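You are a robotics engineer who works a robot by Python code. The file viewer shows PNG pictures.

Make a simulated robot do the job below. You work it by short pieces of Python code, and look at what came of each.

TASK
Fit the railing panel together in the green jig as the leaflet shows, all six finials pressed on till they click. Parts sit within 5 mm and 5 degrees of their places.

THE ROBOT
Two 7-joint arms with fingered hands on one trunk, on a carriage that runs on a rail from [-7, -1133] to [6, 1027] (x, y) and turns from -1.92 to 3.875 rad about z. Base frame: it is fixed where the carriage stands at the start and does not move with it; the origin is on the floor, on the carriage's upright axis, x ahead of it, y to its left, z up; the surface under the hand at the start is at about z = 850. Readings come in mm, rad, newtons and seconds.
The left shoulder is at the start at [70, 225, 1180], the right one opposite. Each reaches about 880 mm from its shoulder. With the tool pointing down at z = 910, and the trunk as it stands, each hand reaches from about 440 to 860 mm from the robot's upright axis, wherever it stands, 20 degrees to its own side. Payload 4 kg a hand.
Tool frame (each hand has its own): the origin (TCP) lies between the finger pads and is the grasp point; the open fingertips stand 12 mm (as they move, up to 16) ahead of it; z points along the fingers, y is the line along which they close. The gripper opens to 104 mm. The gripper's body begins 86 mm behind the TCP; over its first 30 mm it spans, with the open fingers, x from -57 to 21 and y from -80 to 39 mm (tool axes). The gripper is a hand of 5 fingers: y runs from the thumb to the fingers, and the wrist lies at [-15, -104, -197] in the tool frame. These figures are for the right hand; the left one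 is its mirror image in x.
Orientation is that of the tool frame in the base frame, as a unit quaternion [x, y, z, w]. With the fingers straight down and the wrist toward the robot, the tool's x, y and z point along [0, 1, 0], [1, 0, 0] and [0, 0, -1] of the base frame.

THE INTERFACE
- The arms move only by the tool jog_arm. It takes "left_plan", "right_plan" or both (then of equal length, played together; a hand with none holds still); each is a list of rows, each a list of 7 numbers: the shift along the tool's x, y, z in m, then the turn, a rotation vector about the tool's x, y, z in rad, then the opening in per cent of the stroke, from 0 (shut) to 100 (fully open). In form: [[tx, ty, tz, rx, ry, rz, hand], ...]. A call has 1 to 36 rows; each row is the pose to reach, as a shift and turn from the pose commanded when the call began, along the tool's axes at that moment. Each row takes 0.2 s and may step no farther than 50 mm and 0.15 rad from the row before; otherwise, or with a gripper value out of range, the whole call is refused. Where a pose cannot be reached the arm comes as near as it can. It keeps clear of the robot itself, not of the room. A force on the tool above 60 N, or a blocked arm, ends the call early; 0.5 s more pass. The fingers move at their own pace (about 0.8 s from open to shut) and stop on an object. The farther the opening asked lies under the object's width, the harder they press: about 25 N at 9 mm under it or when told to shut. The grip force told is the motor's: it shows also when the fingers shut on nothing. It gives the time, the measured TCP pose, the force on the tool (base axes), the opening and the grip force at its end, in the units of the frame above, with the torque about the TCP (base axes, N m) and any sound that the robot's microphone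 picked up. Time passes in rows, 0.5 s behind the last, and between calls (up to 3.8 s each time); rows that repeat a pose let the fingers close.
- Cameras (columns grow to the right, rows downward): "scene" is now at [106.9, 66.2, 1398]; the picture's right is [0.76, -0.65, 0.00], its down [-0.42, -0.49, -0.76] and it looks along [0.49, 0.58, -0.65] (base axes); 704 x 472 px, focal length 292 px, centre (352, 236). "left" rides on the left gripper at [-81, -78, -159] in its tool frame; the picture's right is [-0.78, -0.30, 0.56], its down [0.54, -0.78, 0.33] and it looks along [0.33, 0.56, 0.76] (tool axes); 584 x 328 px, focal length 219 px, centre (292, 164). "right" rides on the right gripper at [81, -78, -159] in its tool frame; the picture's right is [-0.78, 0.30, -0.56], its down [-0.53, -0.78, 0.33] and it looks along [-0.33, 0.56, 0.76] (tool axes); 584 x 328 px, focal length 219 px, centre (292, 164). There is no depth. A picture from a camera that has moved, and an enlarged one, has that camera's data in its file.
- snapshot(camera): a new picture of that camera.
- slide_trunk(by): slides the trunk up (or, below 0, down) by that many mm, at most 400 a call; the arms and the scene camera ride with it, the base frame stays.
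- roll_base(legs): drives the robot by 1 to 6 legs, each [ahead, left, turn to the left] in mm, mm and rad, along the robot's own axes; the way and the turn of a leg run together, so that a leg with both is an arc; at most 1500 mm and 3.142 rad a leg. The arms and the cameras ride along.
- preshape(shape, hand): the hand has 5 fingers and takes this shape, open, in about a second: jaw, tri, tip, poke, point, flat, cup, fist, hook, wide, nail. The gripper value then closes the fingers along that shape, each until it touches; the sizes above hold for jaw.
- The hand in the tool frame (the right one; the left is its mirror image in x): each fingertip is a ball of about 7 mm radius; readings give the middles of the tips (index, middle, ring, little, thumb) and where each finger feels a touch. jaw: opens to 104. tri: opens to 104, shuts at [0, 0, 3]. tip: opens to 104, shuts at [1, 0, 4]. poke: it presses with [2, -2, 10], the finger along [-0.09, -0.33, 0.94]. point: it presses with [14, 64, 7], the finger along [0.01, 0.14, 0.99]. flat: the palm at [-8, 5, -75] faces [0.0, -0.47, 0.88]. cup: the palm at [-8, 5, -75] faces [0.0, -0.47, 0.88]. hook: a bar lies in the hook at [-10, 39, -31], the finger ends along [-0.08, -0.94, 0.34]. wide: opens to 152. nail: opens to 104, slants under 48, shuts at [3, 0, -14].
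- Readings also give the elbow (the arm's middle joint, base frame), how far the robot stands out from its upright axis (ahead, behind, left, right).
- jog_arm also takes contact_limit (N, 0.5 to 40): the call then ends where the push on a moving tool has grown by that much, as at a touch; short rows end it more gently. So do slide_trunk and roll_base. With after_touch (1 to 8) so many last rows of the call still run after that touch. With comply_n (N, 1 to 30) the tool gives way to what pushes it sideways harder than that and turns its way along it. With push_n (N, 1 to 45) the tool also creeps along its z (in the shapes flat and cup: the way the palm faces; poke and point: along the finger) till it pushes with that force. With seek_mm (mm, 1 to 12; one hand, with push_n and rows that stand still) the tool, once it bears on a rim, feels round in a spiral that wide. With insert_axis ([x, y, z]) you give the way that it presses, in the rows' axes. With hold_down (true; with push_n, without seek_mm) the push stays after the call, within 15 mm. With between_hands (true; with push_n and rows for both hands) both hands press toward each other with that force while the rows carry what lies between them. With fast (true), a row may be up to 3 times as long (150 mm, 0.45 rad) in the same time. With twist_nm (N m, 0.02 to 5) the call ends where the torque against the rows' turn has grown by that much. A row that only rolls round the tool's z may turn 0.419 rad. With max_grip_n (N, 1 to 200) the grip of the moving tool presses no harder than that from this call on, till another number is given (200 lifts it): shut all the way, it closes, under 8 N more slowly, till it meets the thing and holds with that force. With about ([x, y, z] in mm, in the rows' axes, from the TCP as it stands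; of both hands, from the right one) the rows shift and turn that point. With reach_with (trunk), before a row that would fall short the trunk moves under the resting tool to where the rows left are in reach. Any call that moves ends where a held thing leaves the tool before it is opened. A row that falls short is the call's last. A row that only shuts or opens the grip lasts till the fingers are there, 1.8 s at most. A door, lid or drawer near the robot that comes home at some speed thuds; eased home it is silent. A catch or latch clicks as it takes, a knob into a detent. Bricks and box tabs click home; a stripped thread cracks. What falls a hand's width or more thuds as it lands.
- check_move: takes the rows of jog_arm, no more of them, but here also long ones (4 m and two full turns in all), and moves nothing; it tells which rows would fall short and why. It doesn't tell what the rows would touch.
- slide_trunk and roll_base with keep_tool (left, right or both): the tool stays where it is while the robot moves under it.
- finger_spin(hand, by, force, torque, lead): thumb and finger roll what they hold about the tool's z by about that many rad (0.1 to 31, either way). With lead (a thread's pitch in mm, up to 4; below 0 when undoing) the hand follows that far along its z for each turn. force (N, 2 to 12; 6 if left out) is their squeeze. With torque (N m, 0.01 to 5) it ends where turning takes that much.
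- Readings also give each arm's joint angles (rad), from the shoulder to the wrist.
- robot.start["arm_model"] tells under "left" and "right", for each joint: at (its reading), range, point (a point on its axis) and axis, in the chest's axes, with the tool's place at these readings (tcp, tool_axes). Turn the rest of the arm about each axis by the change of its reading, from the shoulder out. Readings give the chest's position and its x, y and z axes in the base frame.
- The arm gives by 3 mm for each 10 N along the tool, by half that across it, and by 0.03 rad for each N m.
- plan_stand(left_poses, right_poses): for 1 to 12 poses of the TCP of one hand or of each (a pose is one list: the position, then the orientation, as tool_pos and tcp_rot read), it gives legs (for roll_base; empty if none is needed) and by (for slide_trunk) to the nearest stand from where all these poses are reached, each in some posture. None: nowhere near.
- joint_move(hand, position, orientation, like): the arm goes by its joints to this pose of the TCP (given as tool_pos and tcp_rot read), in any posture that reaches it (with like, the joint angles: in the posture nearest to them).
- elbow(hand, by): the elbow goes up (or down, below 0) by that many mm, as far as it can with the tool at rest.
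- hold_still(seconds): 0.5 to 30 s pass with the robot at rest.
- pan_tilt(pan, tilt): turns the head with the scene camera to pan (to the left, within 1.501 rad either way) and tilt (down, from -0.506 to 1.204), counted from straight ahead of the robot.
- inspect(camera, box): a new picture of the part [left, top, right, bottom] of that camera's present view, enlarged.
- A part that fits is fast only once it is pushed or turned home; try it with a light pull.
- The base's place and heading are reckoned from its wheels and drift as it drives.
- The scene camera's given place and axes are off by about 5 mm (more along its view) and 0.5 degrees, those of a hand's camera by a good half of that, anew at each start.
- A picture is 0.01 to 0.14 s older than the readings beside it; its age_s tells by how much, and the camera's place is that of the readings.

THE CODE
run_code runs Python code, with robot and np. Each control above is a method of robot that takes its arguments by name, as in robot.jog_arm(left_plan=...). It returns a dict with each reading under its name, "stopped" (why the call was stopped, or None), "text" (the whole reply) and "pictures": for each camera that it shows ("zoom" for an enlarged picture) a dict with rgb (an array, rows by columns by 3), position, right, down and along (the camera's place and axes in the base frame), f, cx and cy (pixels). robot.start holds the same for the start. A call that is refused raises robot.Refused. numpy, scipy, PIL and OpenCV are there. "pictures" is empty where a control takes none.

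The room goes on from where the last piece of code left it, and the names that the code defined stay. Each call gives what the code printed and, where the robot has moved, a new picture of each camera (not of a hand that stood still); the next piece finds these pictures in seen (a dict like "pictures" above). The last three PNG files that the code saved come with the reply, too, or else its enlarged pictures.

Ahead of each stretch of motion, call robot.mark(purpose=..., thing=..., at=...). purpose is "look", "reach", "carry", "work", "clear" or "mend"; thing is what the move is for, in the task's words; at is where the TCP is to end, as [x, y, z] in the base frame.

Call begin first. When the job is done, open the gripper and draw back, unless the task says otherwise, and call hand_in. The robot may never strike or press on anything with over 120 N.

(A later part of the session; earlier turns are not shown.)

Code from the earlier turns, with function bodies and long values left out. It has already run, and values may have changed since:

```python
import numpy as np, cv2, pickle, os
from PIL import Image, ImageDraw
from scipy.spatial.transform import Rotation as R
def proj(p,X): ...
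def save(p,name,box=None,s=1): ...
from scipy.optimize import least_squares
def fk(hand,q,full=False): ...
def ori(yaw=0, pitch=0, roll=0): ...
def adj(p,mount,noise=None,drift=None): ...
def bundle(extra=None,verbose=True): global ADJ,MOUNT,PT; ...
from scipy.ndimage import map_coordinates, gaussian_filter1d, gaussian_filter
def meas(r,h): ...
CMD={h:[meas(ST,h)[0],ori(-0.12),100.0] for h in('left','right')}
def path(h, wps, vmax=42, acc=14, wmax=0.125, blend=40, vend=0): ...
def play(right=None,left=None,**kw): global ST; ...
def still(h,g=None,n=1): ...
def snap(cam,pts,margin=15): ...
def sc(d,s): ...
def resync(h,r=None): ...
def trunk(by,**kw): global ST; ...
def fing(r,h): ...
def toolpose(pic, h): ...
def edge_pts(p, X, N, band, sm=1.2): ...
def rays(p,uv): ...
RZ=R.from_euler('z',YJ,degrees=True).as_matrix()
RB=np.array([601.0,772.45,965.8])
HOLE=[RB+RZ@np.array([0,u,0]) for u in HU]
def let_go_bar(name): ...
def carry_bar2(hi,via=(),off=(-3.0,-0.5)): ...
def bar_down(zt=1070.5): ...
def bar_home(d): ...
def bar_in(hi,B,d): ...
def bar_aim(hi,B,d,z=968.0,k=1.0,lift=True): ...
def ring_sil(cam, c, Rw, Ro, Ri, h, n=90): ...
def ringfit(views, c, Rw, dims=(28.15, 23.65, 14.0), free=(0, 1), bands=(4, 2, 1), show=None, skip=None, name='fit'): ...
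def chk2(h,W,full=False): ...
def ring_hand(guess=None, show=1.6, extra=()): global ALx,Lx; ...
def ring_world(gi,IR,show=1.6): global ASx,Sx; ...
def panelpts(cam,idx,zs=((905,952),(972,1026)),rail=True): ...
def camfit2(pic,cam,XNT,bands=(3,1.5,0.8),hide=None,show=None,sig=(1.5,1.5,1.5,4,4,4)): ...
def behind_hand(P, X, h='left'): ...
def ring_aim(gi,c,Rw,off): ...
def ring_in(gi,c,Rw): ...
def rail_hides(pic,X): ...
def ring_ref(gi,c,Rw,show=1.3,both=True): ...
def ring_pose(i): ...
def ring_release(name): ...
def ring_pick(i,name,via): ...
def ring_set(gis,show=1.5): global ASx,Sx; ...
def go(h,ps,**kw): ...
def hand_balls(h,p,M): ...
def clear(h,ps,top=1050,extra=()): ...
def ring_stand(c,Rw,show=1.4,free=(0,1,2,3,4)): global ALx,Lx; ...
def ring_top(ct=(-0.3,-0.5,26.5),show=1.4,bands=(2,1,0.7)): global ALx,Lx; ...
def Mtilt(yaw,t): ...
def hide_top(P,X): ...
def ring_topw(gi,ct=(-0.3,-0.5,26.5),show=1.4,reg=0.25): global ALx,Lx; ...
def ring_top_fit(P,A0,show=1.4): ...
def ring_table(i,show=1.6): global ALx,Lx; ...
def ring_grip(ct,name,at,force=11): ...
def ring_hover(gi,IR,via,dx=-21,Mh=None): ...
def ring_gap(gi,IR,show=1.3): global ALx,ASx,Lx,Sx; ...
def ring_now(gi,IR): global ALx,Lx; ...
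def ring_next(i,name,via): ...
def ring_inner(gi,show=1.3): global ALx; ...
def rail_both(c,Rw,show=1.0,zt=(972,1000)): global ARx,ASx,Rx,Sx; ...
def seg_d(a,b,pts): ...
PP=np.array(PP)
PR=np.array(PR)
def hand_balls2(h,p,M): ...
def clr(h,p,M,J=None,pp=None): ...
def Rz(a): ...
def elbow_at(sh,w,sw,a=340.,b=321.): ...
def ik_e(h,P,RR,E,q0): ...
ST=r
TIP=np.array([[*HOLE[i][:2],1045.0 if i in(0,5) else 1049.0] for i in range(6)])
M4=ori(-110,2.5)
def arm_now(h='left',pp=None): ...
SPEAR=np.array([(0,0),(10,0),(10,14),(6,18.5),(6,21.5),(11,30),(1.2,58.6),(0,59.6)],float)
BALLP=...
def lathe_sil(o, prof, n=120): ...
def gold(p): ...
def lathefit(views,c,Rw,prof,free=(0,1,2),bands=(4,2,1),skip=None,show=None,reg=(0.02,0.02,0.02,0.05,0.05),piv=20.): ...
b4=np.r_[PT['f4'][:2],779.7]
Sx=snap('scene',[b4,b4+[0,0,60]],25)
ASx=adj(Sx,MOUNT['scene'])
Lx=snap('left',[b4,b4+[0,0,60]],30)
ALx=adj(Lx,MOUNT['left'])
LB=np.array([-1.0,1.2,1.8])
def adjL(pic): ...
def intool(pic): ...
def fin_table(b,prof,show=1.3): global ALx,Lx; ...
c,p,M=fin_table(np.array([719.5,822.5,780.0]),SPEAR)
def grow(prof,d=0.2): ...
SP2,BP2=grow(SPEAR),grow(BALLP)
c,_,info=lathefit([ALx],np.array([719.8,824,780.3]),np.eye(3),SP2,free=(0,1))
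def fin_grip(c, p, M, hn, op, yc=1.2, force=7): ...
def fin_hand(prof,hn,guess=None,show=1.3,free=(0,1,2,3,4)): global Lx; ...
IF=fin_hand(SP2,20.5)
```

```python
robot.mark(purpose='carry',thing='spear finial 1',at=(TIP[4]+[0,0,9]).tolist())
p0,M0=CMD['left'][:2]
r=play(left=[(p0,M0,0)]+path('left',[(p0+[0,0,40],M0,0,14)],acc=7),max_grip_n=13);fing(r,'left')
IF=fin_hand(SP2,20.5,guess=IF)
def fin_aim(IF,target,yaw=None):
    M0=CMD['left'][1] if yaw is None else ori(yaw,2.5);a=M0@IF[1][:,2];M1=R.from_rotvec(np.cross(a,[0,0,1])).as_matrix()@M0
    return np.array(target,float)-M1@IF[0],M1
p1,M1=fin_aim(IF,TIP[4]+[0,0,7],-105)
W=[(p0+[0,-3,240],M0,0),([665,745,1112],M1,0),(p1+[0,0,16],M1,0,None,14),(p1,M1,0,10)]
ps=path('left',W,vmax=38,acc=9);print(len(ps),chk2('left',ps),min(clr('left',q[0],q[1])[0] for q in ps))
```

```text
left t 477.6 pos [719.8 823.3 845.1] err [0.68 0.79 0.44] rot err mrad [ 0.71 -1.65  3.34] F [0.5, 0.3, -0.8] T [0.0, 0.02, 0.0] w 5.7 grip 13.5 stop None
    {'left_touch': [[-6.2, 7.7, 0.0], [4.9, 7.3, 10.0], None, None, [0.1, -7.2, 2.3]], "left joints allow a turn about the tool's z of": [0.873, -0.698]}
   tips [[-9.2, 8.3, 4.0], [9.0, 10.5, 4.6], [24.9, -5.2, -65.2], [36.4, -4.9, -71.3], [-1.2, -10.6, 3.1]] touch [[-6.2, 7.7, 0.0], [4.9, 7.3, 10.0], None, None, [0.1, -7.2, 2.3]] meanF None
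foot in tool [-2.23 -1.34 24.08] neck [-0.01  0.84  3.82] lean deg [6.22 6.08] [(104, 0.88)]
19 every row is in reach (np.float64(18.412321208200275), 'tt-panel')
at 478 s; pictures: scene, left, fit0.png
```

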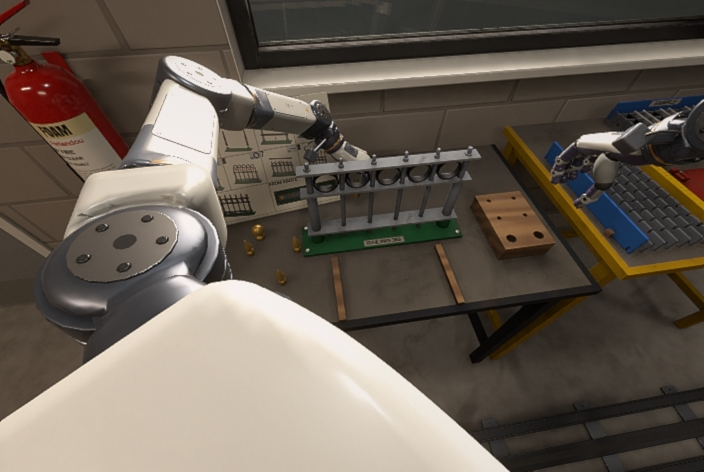

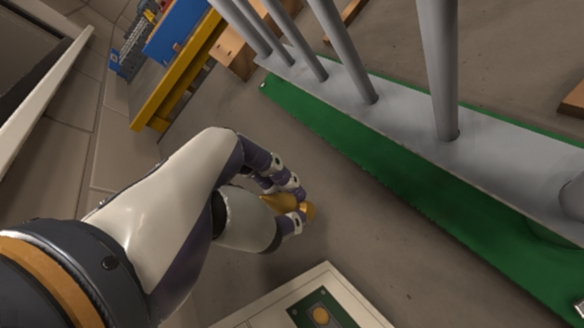

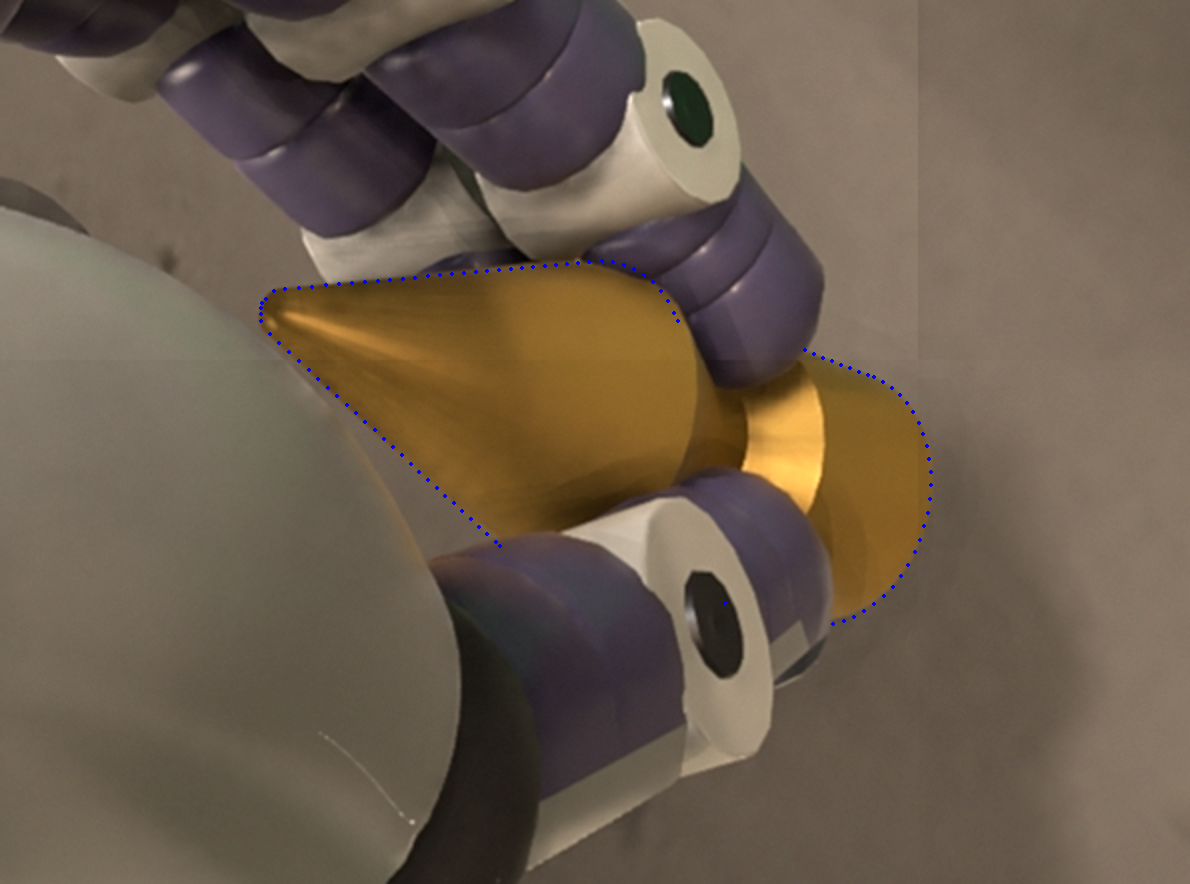

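```python
r=go('left',ps);fing(r,'left');arm_now()
def tipfit(p,i,c0,show=False):
    # the top of bar/post i from its silhouette: shank of the tip
    pass
def fin_over(i,IF,prof,hn,show=1.3):
    global Lx,ALx,Sx,ASx
    p,M=meas(ST,'left');c0=p+M@IF[0]
    Sx=snap('scene',[TIP[i]+[0,80,75],TIP[i]+[0,-80,75],TIP[i]+[0,80,-90],TIP[i]+[0,-80,-90]],10);ASx=adj(Sx,MOUNT['scene'])
    Lx=snap('left',[c0,c0+[0,0,60],TIP[i]-[0,0,22]],45);ALx=adjL(Lx);p,M=toolpose(Lx,'left')
    def skip(pic,X,Xl): return (Xl[:,2]>hn-7)&(Xl[:,2]<hn+9) if pic is ALx else (Xl[:,2]>hn-6)&(Xl[:,2]<hn+9)
    c,Rn,info=lathefit([ALx,ASx],p+M@IF[0],M@IF[1],prof,free=(0,1,2,3,4),bands=(4,2,1,0.8),show=show,skip=skip,reg=(0.02,0.02,0.05,0.05,0.05),piv=hn)
    print('foot off tip',c-TIP[i],'lean deg',np.degrees(Rn[:2,2]),info);return c,Rn
c,Rn=fin_over(4,IF,SP2,20.5)
```

```text
left t 481.7 pos [ 601.3  669.5 1080. ] err [ 1.06  0.95 -0.19] rot err mrad [-1.99  1.75 -3.64] F [-0.4, 0.0, -0.5] T [0.0, 0.03, -0.01] w 6.6 grip 13.0 stop None
    {'left_touch': [[-6.3, 6.9, 1.1], [4.9, 7.3, 9.3], None, None, [-0.4, -7.3, 2.1]], "left joints allow a turn about the tool's z of": [5.76, -0.175]}
   tips [[-9.4, 6.7, 4.2], [9.1, 9.9, 4.2], [24.9, -5.2, -65.2], [36.4, -4.9, -71.3], [-1.3, -11.6, 1.8]] touch [[-6.3, 6.9, 1.1], [4.9, 7.3, 9.3], None, None, [-0.4, -7.3, 2.1]] meanF None
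elbow [ 557.6 1101.6 1310.8] [2.079, 1.098, -2.164, 1.648, -1.035, 0.712, 2.517] [(19, 'tt-panel'), (20, 'ft-panel'), (39, 'thumb-panel'), (67, 'midPIP-panel'), (70, 'idxPIP-panel')]
foot off tip [ 5.06 -3.46  3.97] lean deg [-0.94  2.03] [(88, 0.73), (98, 0.54)]
at 482 s; pictures: scene, left, fit0.png, fit1.png
```

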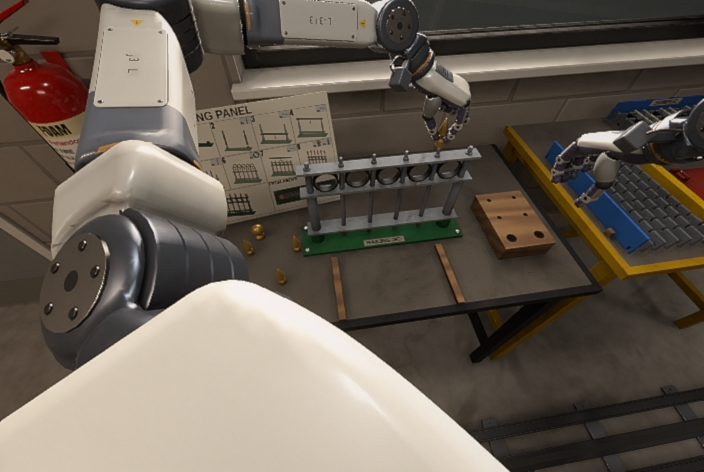

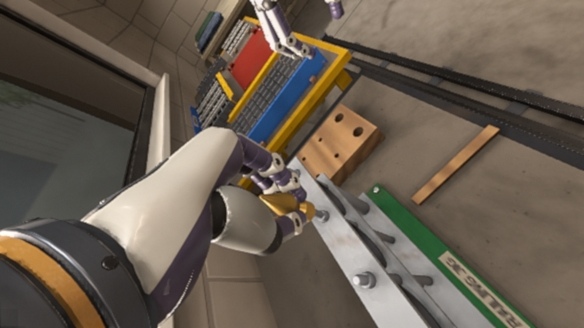

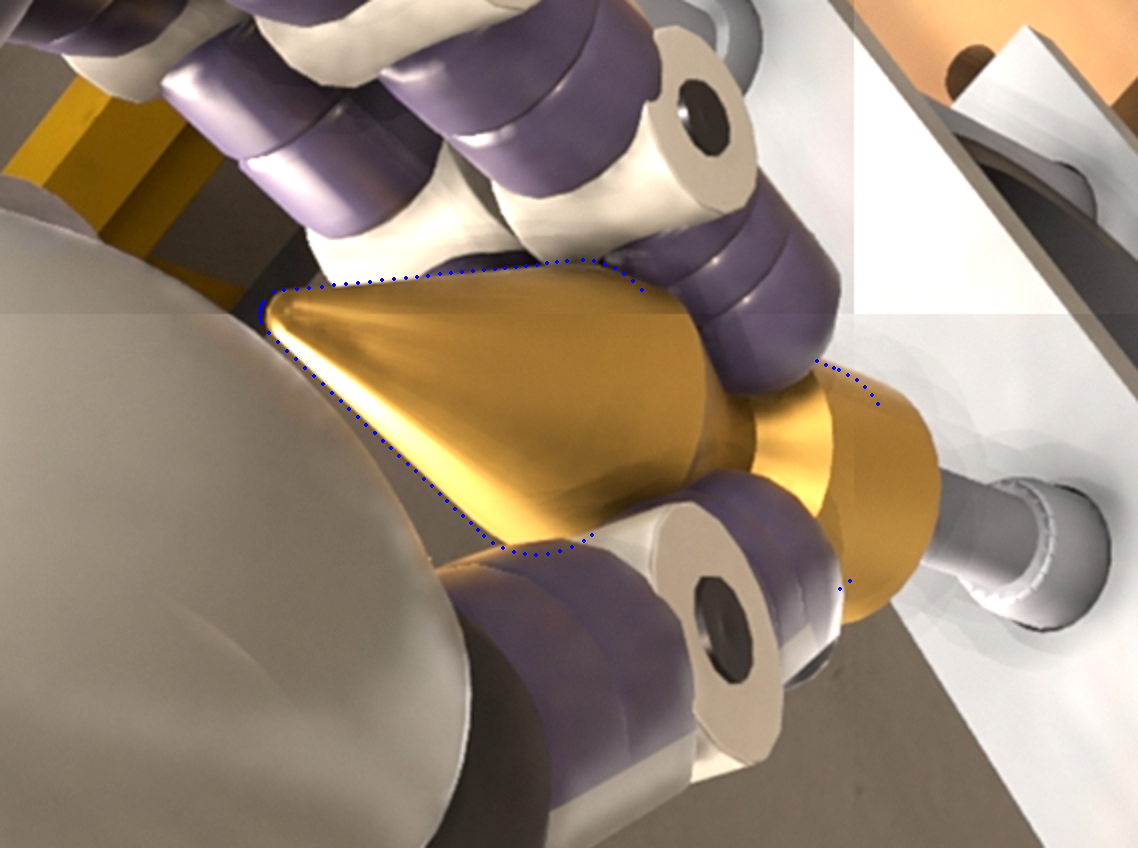

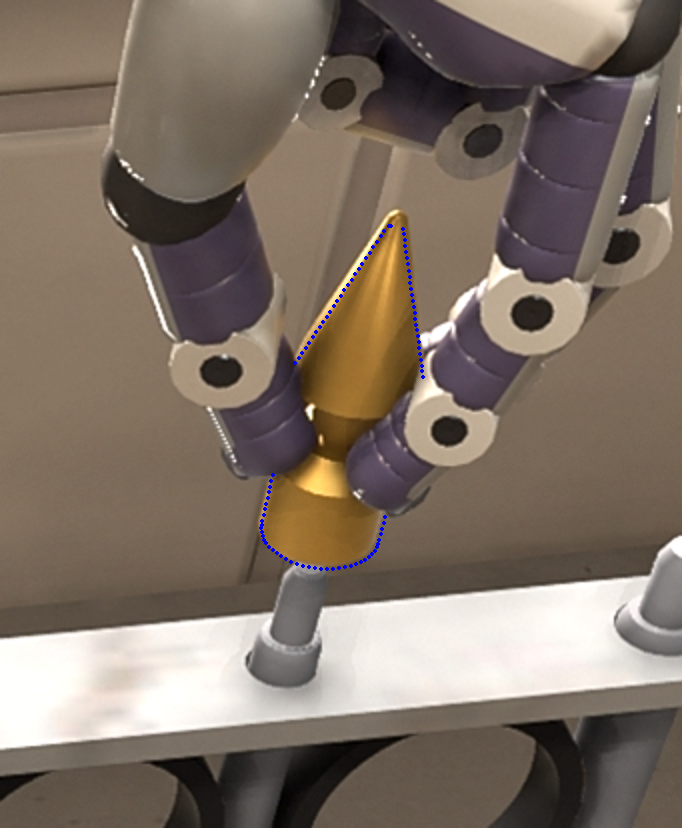

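```python
ZT=1028.8
def toppts(o,i,zmax,span=38):
    X=[];N=[];T=[];C0=np.r_[HOLE[i][:2],0];post=i in(0,5);rt,rh=(5.25,8.3) if post else (3.9,6.3)
    v=o-C0;v[2]=0;L_=np.linalg.norm(v);v/=L_;n=np.cross([0,0,1.],v)
    for z in np.arange(1033 if post else 1036,zmax,0.6):
        for sg in(1,-1):
            u=sg*n*np.sqrt(1-(rt/L_)**2)+v*rt/L_;X.append(C0+[0,0,z]+rt*u);N.append(u);T.append([0,0,1.])
    for a in np.radians(np.arange(-85,86,5)):
        u=v*np.cos(a)+n*np.sin(a);X.append(C0+[0,0,ZT]+rh*u);N.append(u);T.append(np.cross([0,0,1.],u))
    for y in np.arange(-span,span,2.5):
        if abs(HOLE[i][1]+y-RB[1])>195: continue
        for dx in(-15,15):
            near=(o[0]-601)*dx>0 and abs(o[0]-601)>15
            C=C0+RZ@np.array([dx,y,0])+[0,0,ZT-6 if near else ZT];t=RZ[:,1];u=np.cross(t,C-o);X.append(C);N.append(u/np.linalg.norm(u));T.append(t)
    return np.array(X),np.array(N),np.array(T)
def tie(A,i,zmax,hide=None,name=None,search=4.0):
    X,N,T=toppts(A['position'],i,zmax)
    if hide is not None: k=~hide(A,X);X,N,T=X[k],N[k],T[k]
    w=TIP[i]-A['position'];w/=np.linalg.norm(w);e1=np.cross(w,[0,0,1.]);e1/=np.linalg.norm(e1);e2=np.cross(w,e1);best=None
    N=np.cross(T,X-A['position']);N/=np.linalg.norm(N,axis=1)[:,None]
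    for s0 in [(a,b) for a in(-2,0,2) for b in(-2,0,2)]:
        x=np.array(s0,float)
        for band in(1.6,0.9,0.6):
            sh=x[0]*e1+x[1]*e2;q,ok,m=edge_pts(A,X+sh,N,band);ok&=m>0.03;W_=rays(A,q[ok])
            def f(y):
                Y=X[ok]+y[0]*e1+y[1]*e2-A['position'];return ((Y-W_*(Y*W_).sum(1)[:,None])*N[ok]).sum(1)
            s=least_squares(f,x,loss='cauchy',f_scale=0.2);x=s.x
        sc=(np.abs(s.fun)<0.25).sum()
        if best is None or sc>best[0]: best=(sc,x)
    B_=dict(A);B_['position']=A['position']-(best[1][0]*e1+best[1][1]*e2);print('tie',best[1],best[0],len(X))
    return B_,X
def fin_over(i,IF,prof,hn,show=1.2,gap=6):
    global Lx,ALx,Sx,ASx
    p,M=meas(ST,'left');c0=p+M@IF[0]
    Sx=snap('scene',[TIP[i]+[0,60,75],TIP[i]+[0,-60,75],TIP[i]+[0,60,-50],TIP[i]+[0,-60,-50]],10)
    Lx=snap('left',[c0,c0+[0,0,60],TIP[i]-[0,0,22],TIP[i]+[0,35,-22],TIP[i]+[0,-35,-22]],35);p,M=toolpose(Lx,'left')
    def hide(A,X):
        bad=np.zeros(len(X),bool);o=A['position']
        for c_,r_ in [(c0+[0,0,z],rr) for z,rr in((1,prof[1,0]+2.5),(10,prof[1,0]+3),(30,17))]+[(p+M@np.array(v,float),rr) for v,rr in(([0,-15,2],12),([-9,11,3],11),([9,11,3],11),([0,-28,-15],16),([-9,28,-14],13),([9,28,-14],13),([0,-40,-45],26))]:
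            v=X-o;v/=np.linalg.norm(v,axis=1)[:,None];t=v@(c_-o);bad|=np.linalg.norm(o+v*t[:,None]-c_,axis=1)<r_
        return bad
    ASx,XS=tie(adj(Sx,MOUNT['scene']),i,TIP[i][2]-4,hide);ALx,XL=tie(adjL(Lx),i,TIP[i][2]-4,hide)
    dL=ALx['position']-adjL(Lx)['position']
    def skip(pic,X,Xl): return (Xl[:,2]>hn-7)&(Xl[:,2]<hn+9)
    c,Rn,info=lathefit([ALx,ASx],p+M@IF[0]+dL,M@IF[1],prof,free=(0,1,2,3,4),bands=(4,2,1,0.8),skip=skip,reg=(0.02,0.02,0.05,0.05,0.05),piv=hn)
    print('foot off tip',c-TIP[i],'lean deg',np.degrees(Rn[:2,2]),info,'| by hand alone',p+M@IF[0]+dL-TIP[i])
    for j,(A,Xr) in enumerate(((ALx,XL),(ASx,XS))):
        Xl,_=lathe_sil(Rn.T@(A['position']-c),prof);uv=proj(A,c+Xl@Rn.T);ur=proj(A,Xr);al=np.r_[uv,proj(A,TIP[i][None]-[0,0,30])]
        lo=np.maximum(al.min(0)-110,0).astype(int);hi=np.minimum(al.max(0)+110,A['rgb'].shape[1::-1]).astype(int)
        im=Image.fromarray(np.clip(A['rgb'][lo[1]:hi[1],lo[0]:hi[0]]*show,0,255).astype(np.uint8));s_=2 if j==0 else 2.5;im=im.resize((int(im.width*s_),int(im.height*s_)),Image.BICUBIC);dr=ImageDraw.Draw(im)
        for pts,col in((uv,(0,0,255)),(ur,(255,0,0))):
            for u,v in (pts-lo)*s_: dr.ellipse([u-1.5,v-1.5,u+1.5,v+1.5],fill=col)
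        im.save('fit%d.png'%j)
    return c,Rn
c,Rn=fin_over(4,IF,SP2,20.5)
```

```text
tie [0.48 0.16] 115 119
tie [-0.73  2.31] 74 86
foot off tip [ 2.52 -0.31  6.78] lean deg [-0.64  0.17] [(105, 0.73), (102, 0.75)] | by hand alone [1.42 0.93 8.6 ]
at 482 s; pictures: fit0.png, fit1.png
```

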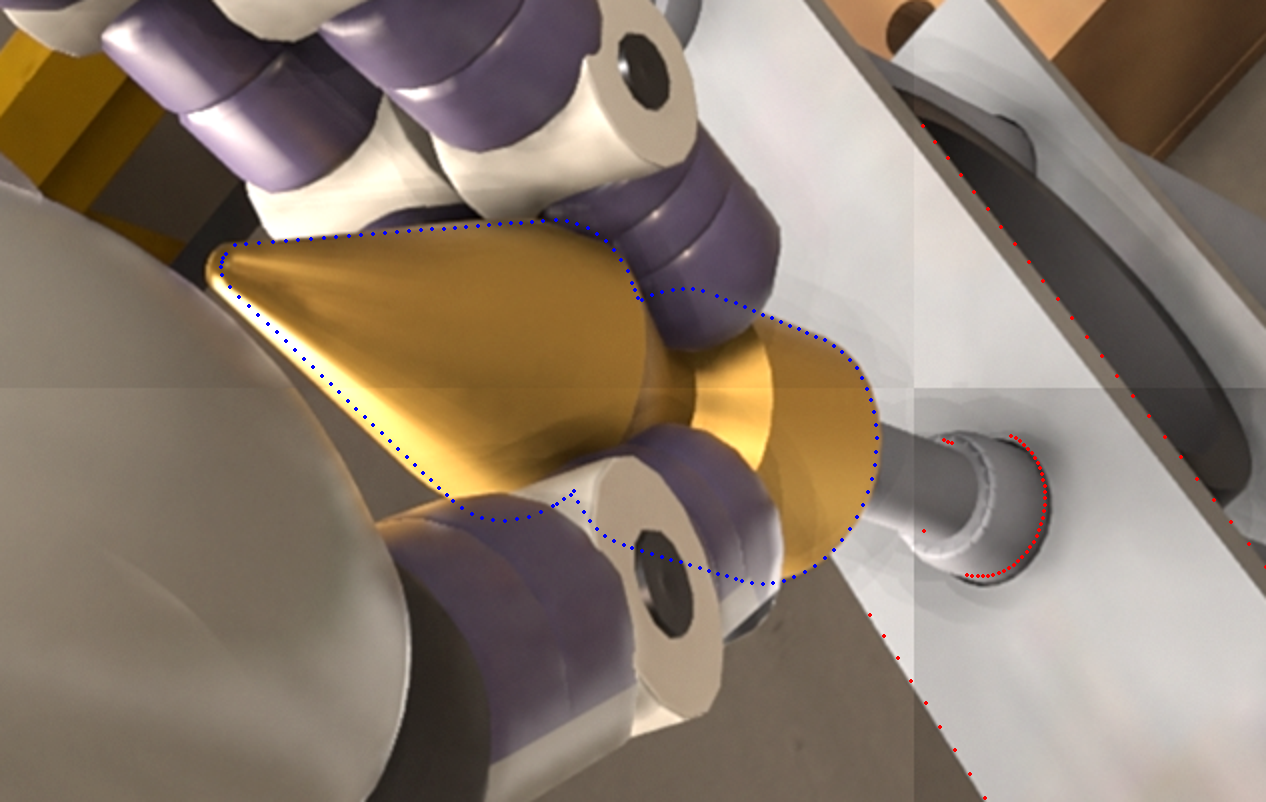

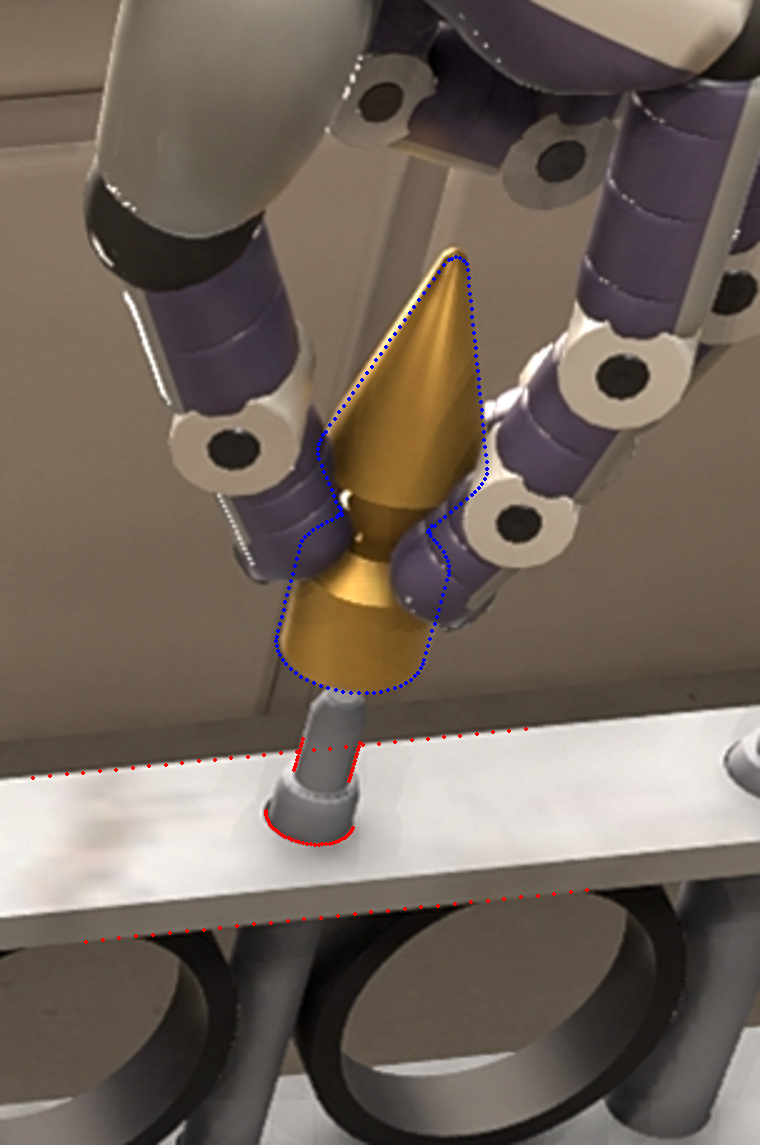

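```python
def fin_on(i,c,Rn,depth=19,lim=5):
    p0,M0=CMD['left'][:2];Q=R.from_rotvec(np.cross(Rn[:,2],[0,0,1])).as_matrix()
    p1=TIP[i]+[0,0,2.5]+Q@(p0-c);M1=Q@M0
    robot.mark(purpose='work',thing=NAME,at=(p1-[0,0,18.5]).tolist())
    ps=path('left',[(p1,M1,0,2.5,1),(p1-[0,0,depth+2.5],M1,0,2.6)],acc=2.5,wmax=0.04)
    z0=meas(ST,'left')[0][2]-(c[2]-TIP[i][2])
    r=go('left',ps,contact_limit=lim);fing(r,'left');print('foot below the top by',round(z0-r['left_tool_pos'][2],1),[ (k,r[k]) for k in r if 'sound' in k or 'hear' in k]);return r,z0
NAME='spear finial 1'
r,z0=fin_on(4,TIP[4]+[2.0,0.2,7.2],Rn)
def look_tip(i):
    global Sx,Lx
    Sx=snap('scene',[TIP[i]+[0,60,75],TIP[i]+[0,-60,75],TIP[i]+[0,60,-50],TIP[i]+[0,-60,-50]],10);save(Sx,'a.png',s=2) if False else Image.fromarray(Sx['rgb']).resize((Sx['rgb'].shape[1]*2,Sx['rgb'].shape[0]*2),Image.BICUBIC).save('a.png')
    Lx=snap('left',[TIP[i]+[0,0,50],TIP[i]-[0,0,22]],35);save(Lx,'b.png')
look_tip(4);print(r['text'])
```

```text
left t 485.1 pos [ 597.9  669.2 1059.9] err [-0.61  0.92  5.89] rot err mrad [-0.01 -1.85 -1.69] F [0.3, 1.2, 1.2] T [0.09, -0.02, 0.0] w 7.5 grip 12.9 stop stopped in row 14 (left hand): the force on the tool changed by as much as was asked; the commanded pose now lies on the row's line, as far along as the tool got
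    {'left_touch': [[-4.2, 4.8, 0.1], [6.7, 7.6, 6.6], None, None, [1.1, -6.7, 3.9]], "left joints allow a turn about the tool's z of": [5.76, -0.175], 'heard': 'snap', 'stopped in row 14 (left hand)': "the force on the tool changed by as much as was asked; the commanded pose now lies on the row's line, as far along as the tool got"}
   tips [[-8.7, 6.2, 2.9], [11.5, 9.4, 3.9], [24.9, -5.2, -65.2], [36.4, -4.9, -71.3], [0.8, -10.9, 2.2]] touch [[-4.2, 4.8, 0.1], [6.7, 7.6, 6.6], None, None, [1.1, -6.7, 3.9]] meanF None
foot below the top by 12.9 [('heard', 'snap')]
time_s: 485.1
left_tool_pos: [597.9, 669.2, 1059.9]
left_tcp_rot: [0.989, -0.132, 0.042, 0.059]
left_contact_force: [0.3, 1.2, 1.2]
left_wrist_torque: [0.09, -0.02, 0.0]
left_grip_width: 7.5
left_grasp_force: 12.9
left_shape: tri
left_fingertips: [[-8.7, 6.2, 2.9], [11.5, 9.4, 3.9], [24.9, -5.2, -65.2], [36.4, -4.9, -71.3], [0.8, -10.9, 2.2]]
left_touch: [[-4.2, 4.8, 0.1], [6.7, 7.6, 6.6], -, -, [1.1, -6.7, 3.9]]
left_joint angles: [2.037, 1.096, -2.169, 1.653, -1.042, 0.675, 2.51]
left_elbow: [561.2, 1097.5, 1301.7]
right_tool_pos: [433.3, 482.3, 1059.7]
right_tcp_rot: [0.709, 0.705, -0.002, 0.0]
right_contact_force: [0.0, 0.0, -1.0]
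right_wrist_torque: [-0.01, 0.03, -0.03]
right_grip_width: 45.2
right_grasp_force: 0.0
right_shape: jaw
right_fingertips: [[6.0, 29.5, 3.9], [-10.8, 30.2, 4.1], [-27.3, 30.1, -0.3], [-42.8, 32.5, -11.4], [0.2, -31.3, 2.9]]
right_joint angles: [1.501, 0.23, -1.379, 1.203, 1.433, -1.066, 0.014]
right_elbow: [9.9, 486.7, 1217.2]
left joints allow a turn about the tool's z of: [5.76, -0.175]
trunk travel left (down, up): [-731.0, 209.0]
robot x, y, heading: [7.2, 979.1, -0.95]
stands out: [1963.0, 289.0, 594.0, 1473.0]
chest position: [6.7, 981.2, 1236.1]
chest axes: [[0.5824, -0.8129, -0.0001], [0.8129, 0.5824, -0.0001], [0.0001, 0.0, 1.0]]
head pan, tilt: [0.798, 0.92]
heard: snap
stopped in row 14 (left hand): the force on the tool changed by as much as was asked; the commanded pose now lies on the row's line, as far along as the tool got
at 485 s; pictures: scene, left, a.png, b.png
```

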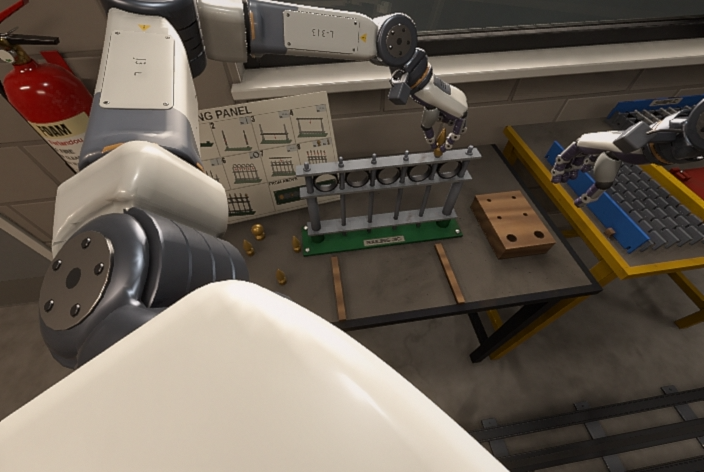

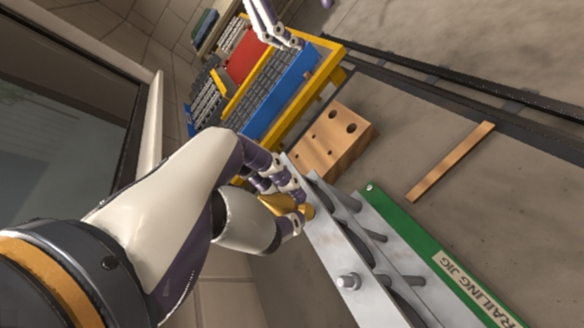

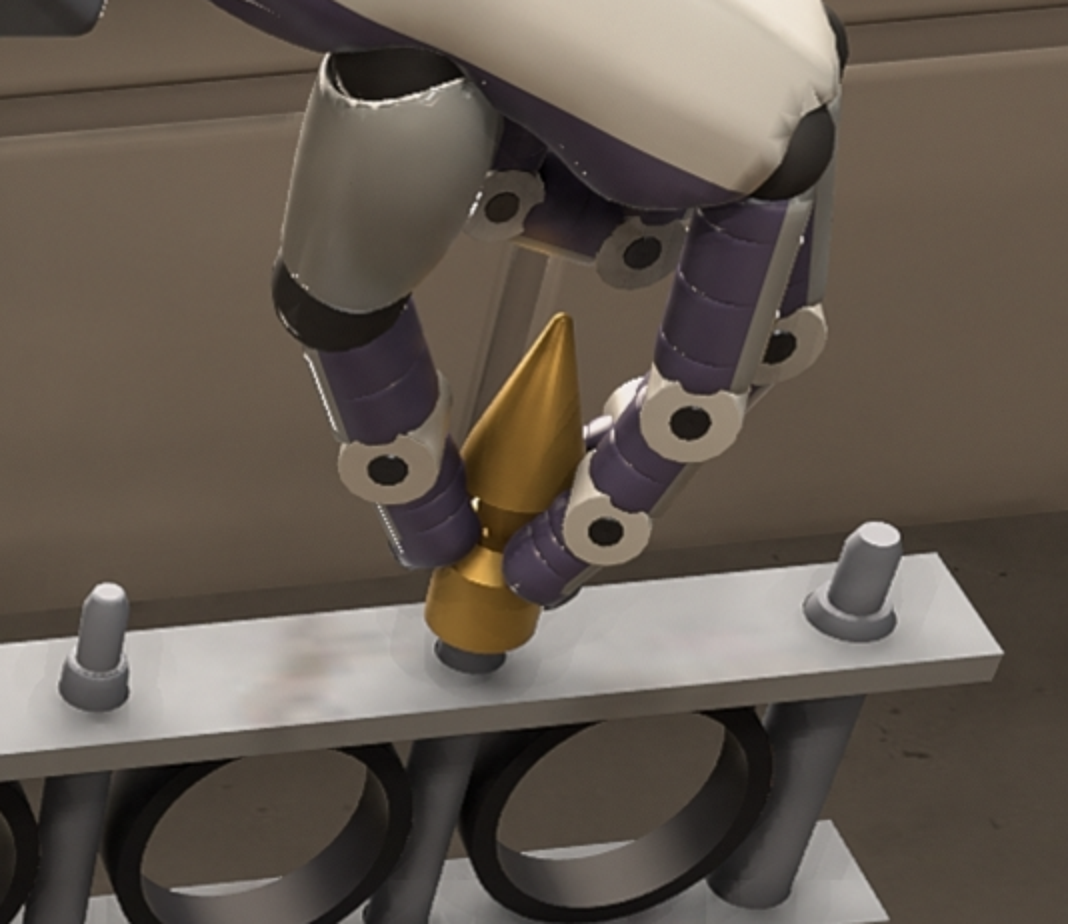

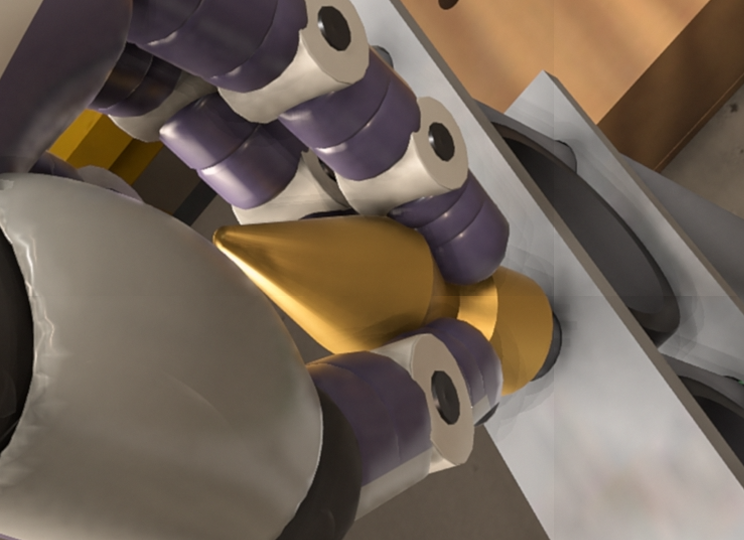

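```python
def fin_seat(i,prof,hn=None,show=None):
    global Sx,ASx
    Sx=snap('scene',[TIP[i]+[0,60,75],TIP[i]+[0,-60,75],TIP[i]+[0,60,-50],TIP[i]+[0,-60,-50]],10)
    def hide(A,X): return (np.abs(X[:,1]-HOLE[i][1])<34)&(X[:,0]>HOLE[i][0]+1)|((np.hypot(*(X[:,:2]-HOLE[i][:2]).T)<10)&(X[:,2]>1030))
    ASx,_=tie(adj(Sx,MOUNT['scene']),i,1037,hide)
    sk=None if hn is None else (lambda p,X,Xl:(Xl[:,2]>hn-8)&(Xl[:,2]<hn+11))
    c,Rn,info=lathefit([ASx],TIP[i]-[0,0,14],np.eye(3),prof,free=(1,2),bands=(3,1.5,0.8),skip=sk,show=show);print('seat',c-TIP[i],'z',c[2].round(1),info);return c
fin_seat(4,SP2,20.5)
def pull_check(i):
    p0,M0=CMD['left'][:2]
    r=play(left=[(p0+[0,0,2],M0,0),(p0+[0,0,4],M0,0),(p0+[0,0,4],M0,0),(p0+[0,0,4],M0,0)]);print('pull',r.get('left_mean force'),r.get('heard'))
    S=snap('scene',[HOLE[i]-[0,30,176],HOLE[i]+[0,30,100]],14);save(S,'c.png');return r,p0,M0
r,p0,M0=pull_check(4)
```

```text
tie [ 0.49 -0.04] 67 67
seat [  0.    -0.48 -12.87] z 1036.1 [(88, 0.72)]
left t 486.1 pos [ 597.8  668.5 1062.9] err [-0.71  0.22 -1.  ] rot err mrad [-1.99 -1.59 -1.77] F [-0.3, 1.0, -3.0] T [0.1, -0.01, -0.01] w 7.5 grip 13.2 stop None
    {'left_mean force': [-0.33, 0.51, -2.64], 'left_touch': [[-5.9, 6.0, 1.4], [7.8, 7.0, 7.1], None, None, [0.6, -6.5, 2.4]], "left joints allow a turn about the tool's z of": [5.76, -0.175]}
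pull [-0.33, 0.51, -2.64] None
at 486 s; pictures: scene, c.png
```

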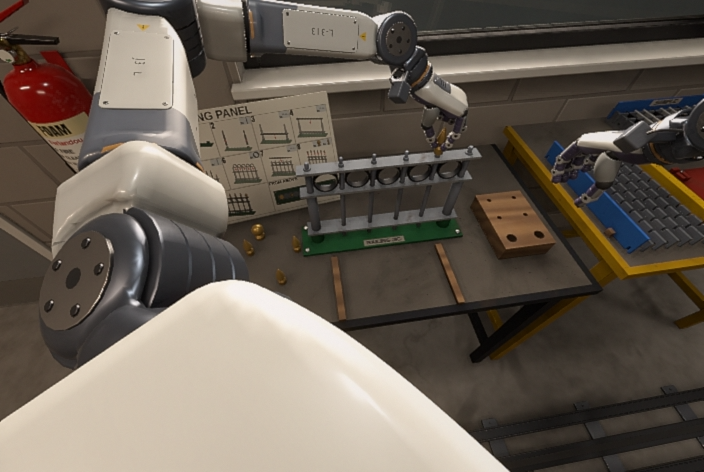

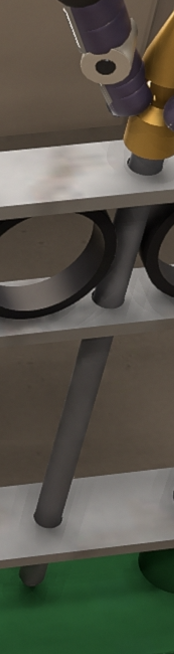

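```python
chN=np.array([6.5,981,1236.]);Q=Rz(-0.95);sh=chN+Q@np.array([70,225,0.])
FT={'k1':(np.r_[PT['k1'][:2],800],0),'f1':(np.array([586,1131,804.]),50),'f1b':(np.array([586,1131,804.]),-85),'f3':(np.r_[PT['f3'][:2],804],0),'f2':(np.r_[PT['f2'][:2],804],15),'k2':(np.r_[PT['k2'][:2],800],0)}
for i in (5,3,0): FT['p%d'%i]=(TIP[i]+[0,0,30],-30)
for k,(P,yaw) in FT.items():
    M=ori(yaw,2.5);w=P+M@np.array([15,-104,-197.])
    for sw in (70,100,130):
        E,L_=elbow_at(sh,w,np.radians(sw))
        q,e_,ee,mg=ik_e('left',Q.T@(P-chN),Q.T@M,Q.T@(E-chN),np.array([1.2,1.6,-1.2,2.0,1.0,-1.1,0.8]))
        print(k,sw,round(L_),q,round(e_,1),round(ee),'mg',round(mg,2),E.round())
```

```text
k1 70 439 [ 1.75  2.5  -2.34  1.81  0.54 -0.42  0.98] 0.0 1 mg 0.06 [ 255. 1389. 1176.]
k1 100 439 [ 1.85  2.55 -2.31  1.8   0.65 -0.51  0.78] 7.6 98 mg 0.02 [ 195. 1350. 1071.]
k1 130 439 [ 1.91  2.55 -2.3   1.77  0.7  -0.58  0.69] 18.0 204 mg 0.02 [ 183. 1267.  974.]
f1 70 363 [ 1.71  1.81 -2.55  2.12  0.54 -1.42  2.54] 6.8 42 mg 0.02 [ 442. 1314. 1175.]
f1 100 363 [ 2.36  2.53 -2.55  2.12  0.23 -1.64  1.7 ] 27.7 67 mg 0.02 [ 348. 1327. 1069.]
f1 130 363 [ 2.41  2.55 -2.55  2.11  0.21 -1.67  1.66] 27.1 72 mg 0.02 [ 262. 1266.  972.]
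f1b 70 473 [ 1.81  2.2  -2.38  1.67 -0.94  0.73  1.62] 0.0 1 mg 0.19 [ 355. 1366. 1177.]
f1b 100 473 [ 2.2   2.46 -2.3   1.67 -1.4   1.1   1.81] 0.0 1 mg 0.1 [ 297. 1347. 1075.]
f1b 130 473 [ 2.38  2.55 -2.24  1.64 -1.56  1.3   1.83] 7.1 67 mg 0.02 [ 272. 1277.  982.]
f3 70 280 [ 1.4   1.79 -2.55  2.4  -0.09 -1.18  2.27] 19.4 122 mg 0.02 [ 383. 1346. 1150.]
f3 100 280 [ 2.    2.55 -2.55  2.39  0.33 -1.07  1.18] 52.4 40 mg 0.02 [ 251. 1351. 1070.]
f3 130 280 [ 2.04  2.55 -2.55  2.38  0.35 -1.11  1.15] 53.0 178 mg 0.02 [ 135. 1278.  998.]
f2 70 342 [-0.5   1.4  -0.32  2.18  0.27 -1.4   2.22] 0.1 1 mg 0.34 [ 493. 1261. 1172.]
f2 100 342 [-0.64  0.96  0.08  2.18  0.11 -1.49  1.75] 0.1 1 mg 0.34 [ 398. 1299. 1068.]
f2 130 342 [-0.53  0.51  0.28  2.18 -0.08 -1.49  1.28] 0.0 1 mg 0.34 [ 293. 1262.  974.]
k2 70 389 [ 1.84  2.08 -2.55  2.01  0.21 -0.84  1.65] 1.8 4 mg 0.02 [ 389. 1349. 1175.]
k2 100 389 [ 2.23  2.45 -2.55  2.01  0.29 -0.96  1.08] 0.0 1 mg 0.02 [ 302. 1342. 1068.]
k2 130 389 [ 2.35  2.55 -2.52  2.    0.3  -1.04  0.91] 5.9 94 mg 0.02 [ 239. 1267.  970.]
p5 70 481 [ 1.97  0.73 -2.05  1.63  1.15 -1.19  1.45] 0.0 1 mg 0.52 [ 548.  977. 1330.]
p5 100 481 [ 1.46  0.77 -1.33  1.63  0.85 -1.52  1.23] 0.0 1 mg 0.49 [ 560.  977. 1213.]
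p5 130 481 [ 1.06  0.57 -0.7   1.63  0.48 -1.76  0.92] 0.0 1 mg 0.24 [ 524.  942. 1107.]
p3 70 376 [ 2.35  1.07 -2.4   2.05  1.11 -1.15  1.47] 0.0 1 mg 0.16 [ 545. 1116. 1348.]
p3 100 376 [ 1.33  1.18 -1.17  2.05  0.92 -1.55  1.22] 0.0 1 mg 0.46 [ 563. 1117. 1208.]
p3 130 376 [ 0.75  0.86 -0.37  2.05  0.61 -1.87  0.89] 0.0 1 mg 0.14 [ 533. 1065. 1082.]
p0 70 286 [ 0.78  2.09 -0.9   2.37  1.15 -0.87  1.12] 0.0 1 mg 0.14 [ 417. 1313. 1355.]
p0 100 286 [ 1.87  1.94 -1.68  2.37  1.1  -1.32  0.88] 0.1 1 mg 0.14 [ 435. 1324. 1203.]
p0 130 286 [ 2.83  2.16 -2.31  2.37  0.94 -1.74  0.62] 0.1 1 mg 0.14 [ 442. 1258. 1064.]
at 486 s; pictures: none, as the robot has not moved
```

```python
for hd,dz in ((-0.35,100),(-0.45,100)):
    chN=np.array([6.5,981,1236.+dz]);Q=Rz(hd);sh=chN+Q@np.array([70,225,0.]);print(hd,dz,sh)
    for k,(P,yaw) in FT.items():
        M=ori(yaw,2.5);w=P+M@np.array([15,-104,-197.]);row=[]
        for sw in (90,120,150):
            E,L_=elbow_at(sh,w,np.radians(sw))
            q,e_,ee,mg=ik_e('left',Q.T@(P-chN),Q.T@M,Q.T@(E-chN),np.array([0.3,0.7,0.,1.8,0.7,-1.3,0.2]));row.append((round(e_),round(mg,2)))
            if sw==120: qq=q
        print(k,round(L_),qq,row)
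```

```text
-0.35 100 [ 149.41 1168.36 1336.  ]
k1 509 [-0.16  0.71 -0.02  1.51  0.4  -0.71  0.49] [(0, np.float64(1.01)), (0, np.float64(0.99)), (0, np.float64(0.77))]
f1 503 [ 0.38  0.64 -0.86  1.54  0.06 -1.59  1.93] [(0, np.float64(0.5)), (0, np.float64(0.41)), (0, np.float64(0.46))]
f1b 562 [ 0.25  0.73 -0.38  1.23  1.49 -1.08 -1.36] [(0, np.float64(0.91)), (0, np.float64(0.93)), (0, np.float64(0.63))]
f3 421 [ 0.14  0.74 -0.93  1.89 -0.15 -1.22  1.46] [(0, np.float64(0.63)), (0, np.float64(0.63)), (0, np.float64(0.63))]
f2 497 [ 0.48  0.57 -1.07  1.57 -0.   -1.34  1.62] [(0, np.float64(0.71)), (0, np.float64(0.66)), (0, np.float64(0.72))]
k2 512 [ 0.25  0.69 -0.64  1.5   0.11 -0.92  1.06] [(0, np.float64(1.02)), (0, np.float64(1.02)), (0, np.float64(0.77))]
p5 623 [ 1.27 -0.24 -1.19  0.8   0.54 -1.19  0.86] [(0, np.float64(0.19)), (0, np.float64(0.16)), (0, np.float64(0.05))]
p3 515 [ 1.13  0.22 -1.14  1.48  0.55 -1.4   0.91] [(0, np.float64(0.68)), (0, np.float64(0.61)), (0, np.float64(0.41))]
p0 398 [ 0.82  0.75 -0.83  1.97  0.66 -1.4   0.73] [(0, np.float64(0.54)), (0, np.float64(0.54)), (0, np.float64(0.38))]
-0.45 100 [ 167.4  1153.15 1336.  ]
k1 501 [-0.32  0.66  0.19  1.54  0.43 -0.7   0.43] [(0, np.float64(0.83)), (0, np.float64(0.83)), (0, np.float64(0.73))]
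f1 487 [ 0.22  0.7  -0.69  1.61  0.03 -1.6   1.93] [(0, np.float64(0.49)), (0, np.float64(0.41)), (0, np.float64(0.46))]
f1b 551 [ 0.07  0.75 -0.16  1.3   1.47 -1.09 -1.37] [(0, np.float64(0.94)), (0, np.float64(0.91)), (0, np.float64(0.6))]
f3 408 [-0.04  0.76 -0.74  1.94 -0.19 -1.21  1.46] [(0, np.float64(0.58)), (0, np.float64(0.58)), (0, np.float64(0.58))]
f2 480 [ 0.35  0.65 -0.93  1.64 -0.03 -1.36  1.63] [(0, np.float64(0.69)), (0, np.float64(0.65)), (0, np.float64(0.71))]
k2 497 [ 0.08  0.72 -0.44  1.56  0.1  -0.92  1.04] [(0, np.float64(0.95)), (0, np.float64(0.95)), (0, np.float64(0.77))]
p5 601 [ 1.23 -0.07 -1.17  0.99  0.52 -1.27  0.92] [(0, np.float64(0.37)), (0, np.float64(0.33)), (0, np.float64(0.19))]
p3 492 [ 1.09  0.35 -1.09  1.59  0.54 -1.44  0.94] [(0, np.float64(0.8)), (0, np.float64(0.56)), (0, np.float64(0.42))]
p0 376 [ 0.68  0.86 -0.68  2.05  0.66 -1.42  0.74] [(0, np.float64(0.46)), (0, np.float64(0.46)), (0, np.float64(0.35))]
at 486 s; pictures: none, as the robot has not moved
```

```python
def fin_done(p0,M0,op=32):
    robot.mark(purpose='work',thing=NAME,at=p0.tolist())
    r=go('left',[(p0+[0,0,z],M0,0) for z in (2,0,-1.5,-3,-4.2,-5.4)],contact_limit=11);print(r.get('heard'))
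    robot.mark(purpose='clear',thing=NAME,at=(p0+[0,0,70]).tolist())
    r=play(left=[(p0+[0,0,0.5],M0,op)]*2,max_grip_n=13);return r
r=fin_done(p0,M0)
r=trunk(100)
robot.mark(purpose='reach',thing='ball finial 1',at=[614,1284,800])
r=robot.roll_base(legs=[[0,0,0.5]],keep_tool='right');ST=r;resync('left');resync('right');print(r['robot x, y, heading'],r['left_tool_pos'],r['right_tool_pos'],r['left_joint angles'])
chN=np.array(r['chest position']);Q=Rz(r['robot x, y, heading'][2]);sh=chN+Q@np.array([70,225,0.])
def panel_with(done):
    P_=list(PP);R_=list(PR)
    for i in done:
        for z,rr in ((1045,13),(1062,16),(1080,7),(1092,3)): P_.append([*HOLE[i][:2],z]);R_.append(rr)
    return np.array(P_),np.array(R_)
DONE=[4]
Mk=ori(-10,4);Pk=np.r_[PT['k1'][:2],880.];w=Pk+Mk@np.array([15,-104,-197.]);E,L_=elbow_at(sh,w,np.radians(105))
qb,e_,ee,mg=ik_e('left',Q.T@(Pk-chN),Q.T@Mk,Q.T@(E-chN),np.array([-0.3,0.7,0.2,1.6,0.4,-0.7,0.4]));print(qb,e_,mg);qa=np.array(r['left_joint angles'])
for t in np.linspace(0,1,11):
    P,RR,J=fk('left',qa+(qb-qa)*t,True);P=Q@P+chN;RR=Q@RR;J=J@Q.T+chN;print(round(t,2),P.round(),RR[:,2].round(2),[(round(a),b) for a,b in clr('left',P,RR,J,panel_with(DONE))[:2]])
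```

```text
left t 487.5 pos [ 597.6  669.6 1059.4] err [-0.91  1.32  4.9 ] rot err mrad [-6.93 -6.96  0.13] F [0.2, 0.9, 7.2] T [0.01, 0.0, -0.03] w 7.6 grip 13.3 stop None
    {'left_touch': [[-5.7, 5.1, 1.1], [8.0, 8.2, 7.1], None, None, [-0.3, -6.6, 5.0]], "left joints allow a turn about the tool's z of": [5.76, -0.175]}
None
left t 488.4 pos [ 597.4  669.9 1059.9] err [-1.11  1.62 -0.5 ] rot err mrad [-0.01 -1.85 -1.69] F [0.0, -0.2, 0.0] T [-0.01, -0.01, -0.02] w 32.5 grip 0.0 stop None
    {"left joints allow a turn about the tool's z of": [5.76, -0.175]}
left t 490.2 pos [ 597.2  668.9 1158.8] err [-1.31  0.62 -1.6 ] rot err mrad [-0.01 -1.85 -1.69] F [0.4, 0.5, 0.3] T [-0.01, -0.03, 0.04] w 35.6 grip 0.0 stop None
right t 490.2 pos [ 432.8  482.6 1159.8] err [-0.4  0.3 -0.1] rot err mrad [-1.41  1.42 -0.  ] F [0.2, 0.3, -0.7] T [0.01, 0.04, -0.01] w 45.2 grip 0.1 stop None
[4.4, 983.2, -0.449] [675.7, 990.6, 1158.6] [431.5, 483.0, 1160.6] [2.026, 1.098, -2.168, 1.653, -1.042, 0.663, 2.505]
[-0.49  0.9   0.24  1.72  0.67 -0.68  0.38] 0.00657561332162291 0.6643561439827326
0.0 [ 674.  991. 1159.] [ 0.12 -0.08 -0.99] [(117, 'ft-panel'), (123, 'tt-panel')]
0.1 [ 656.  923. 1158.] [ 0.12 -0.31 -0.94] [(94, 'tt-panel'), (111, 'thumb-panel')]
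0.2 [ 648.  876. 1163.] [ 0.13 -0.5  -0.86] [(93, 'tt-panel'), (103, 'thumb-panel')]
0.3 [ 654.  852. 1166.] [ 0.17 -0.64 -0.75] [(94, 'tt-panel'), (99, 'thumb-panel')]
0.4 [ 674.  854. 1159.] [ 0.26 -0.7  -0.67] [(92, 'thumb-panel'), (96, 'tt-panel')]
0.5 [ 701.  883. 1135.] [ 0.36 -0.68 -0.64] [(81, 'thumb-panel'), (95, 'tt-panel')]
0.6 [ 723.  935. 1091.] [ 0.43 -0.59 -0.68] [(69, 'thumb-panel'), (83, 'palm-panel')]
0.7 [ 730. 1008. 1033.] [ 0.45 -0.45 -0.77] [(83, 'thumb-panel'), (94, 'cam-panel')]
0.8 [ 715. 1095.  970.] [ 0.38 -0.3  -0.87] [(71, 'ft-leaf'), (89, 'midPIP-leaf')]
0.9 [ 675. 1189.  916.] [ 0.25 -0.14 -0.96] [(62, 'ft-leaf'), (75, 'midPIP-leaf')]
1.0 [ 614. 1284.  880.] [ 0.07 -0.01 -1.  ] [(81, 'ft-leaf'), (87, 'midPIP-leaf')]
at 495 s; pictures: scene, right, left
```

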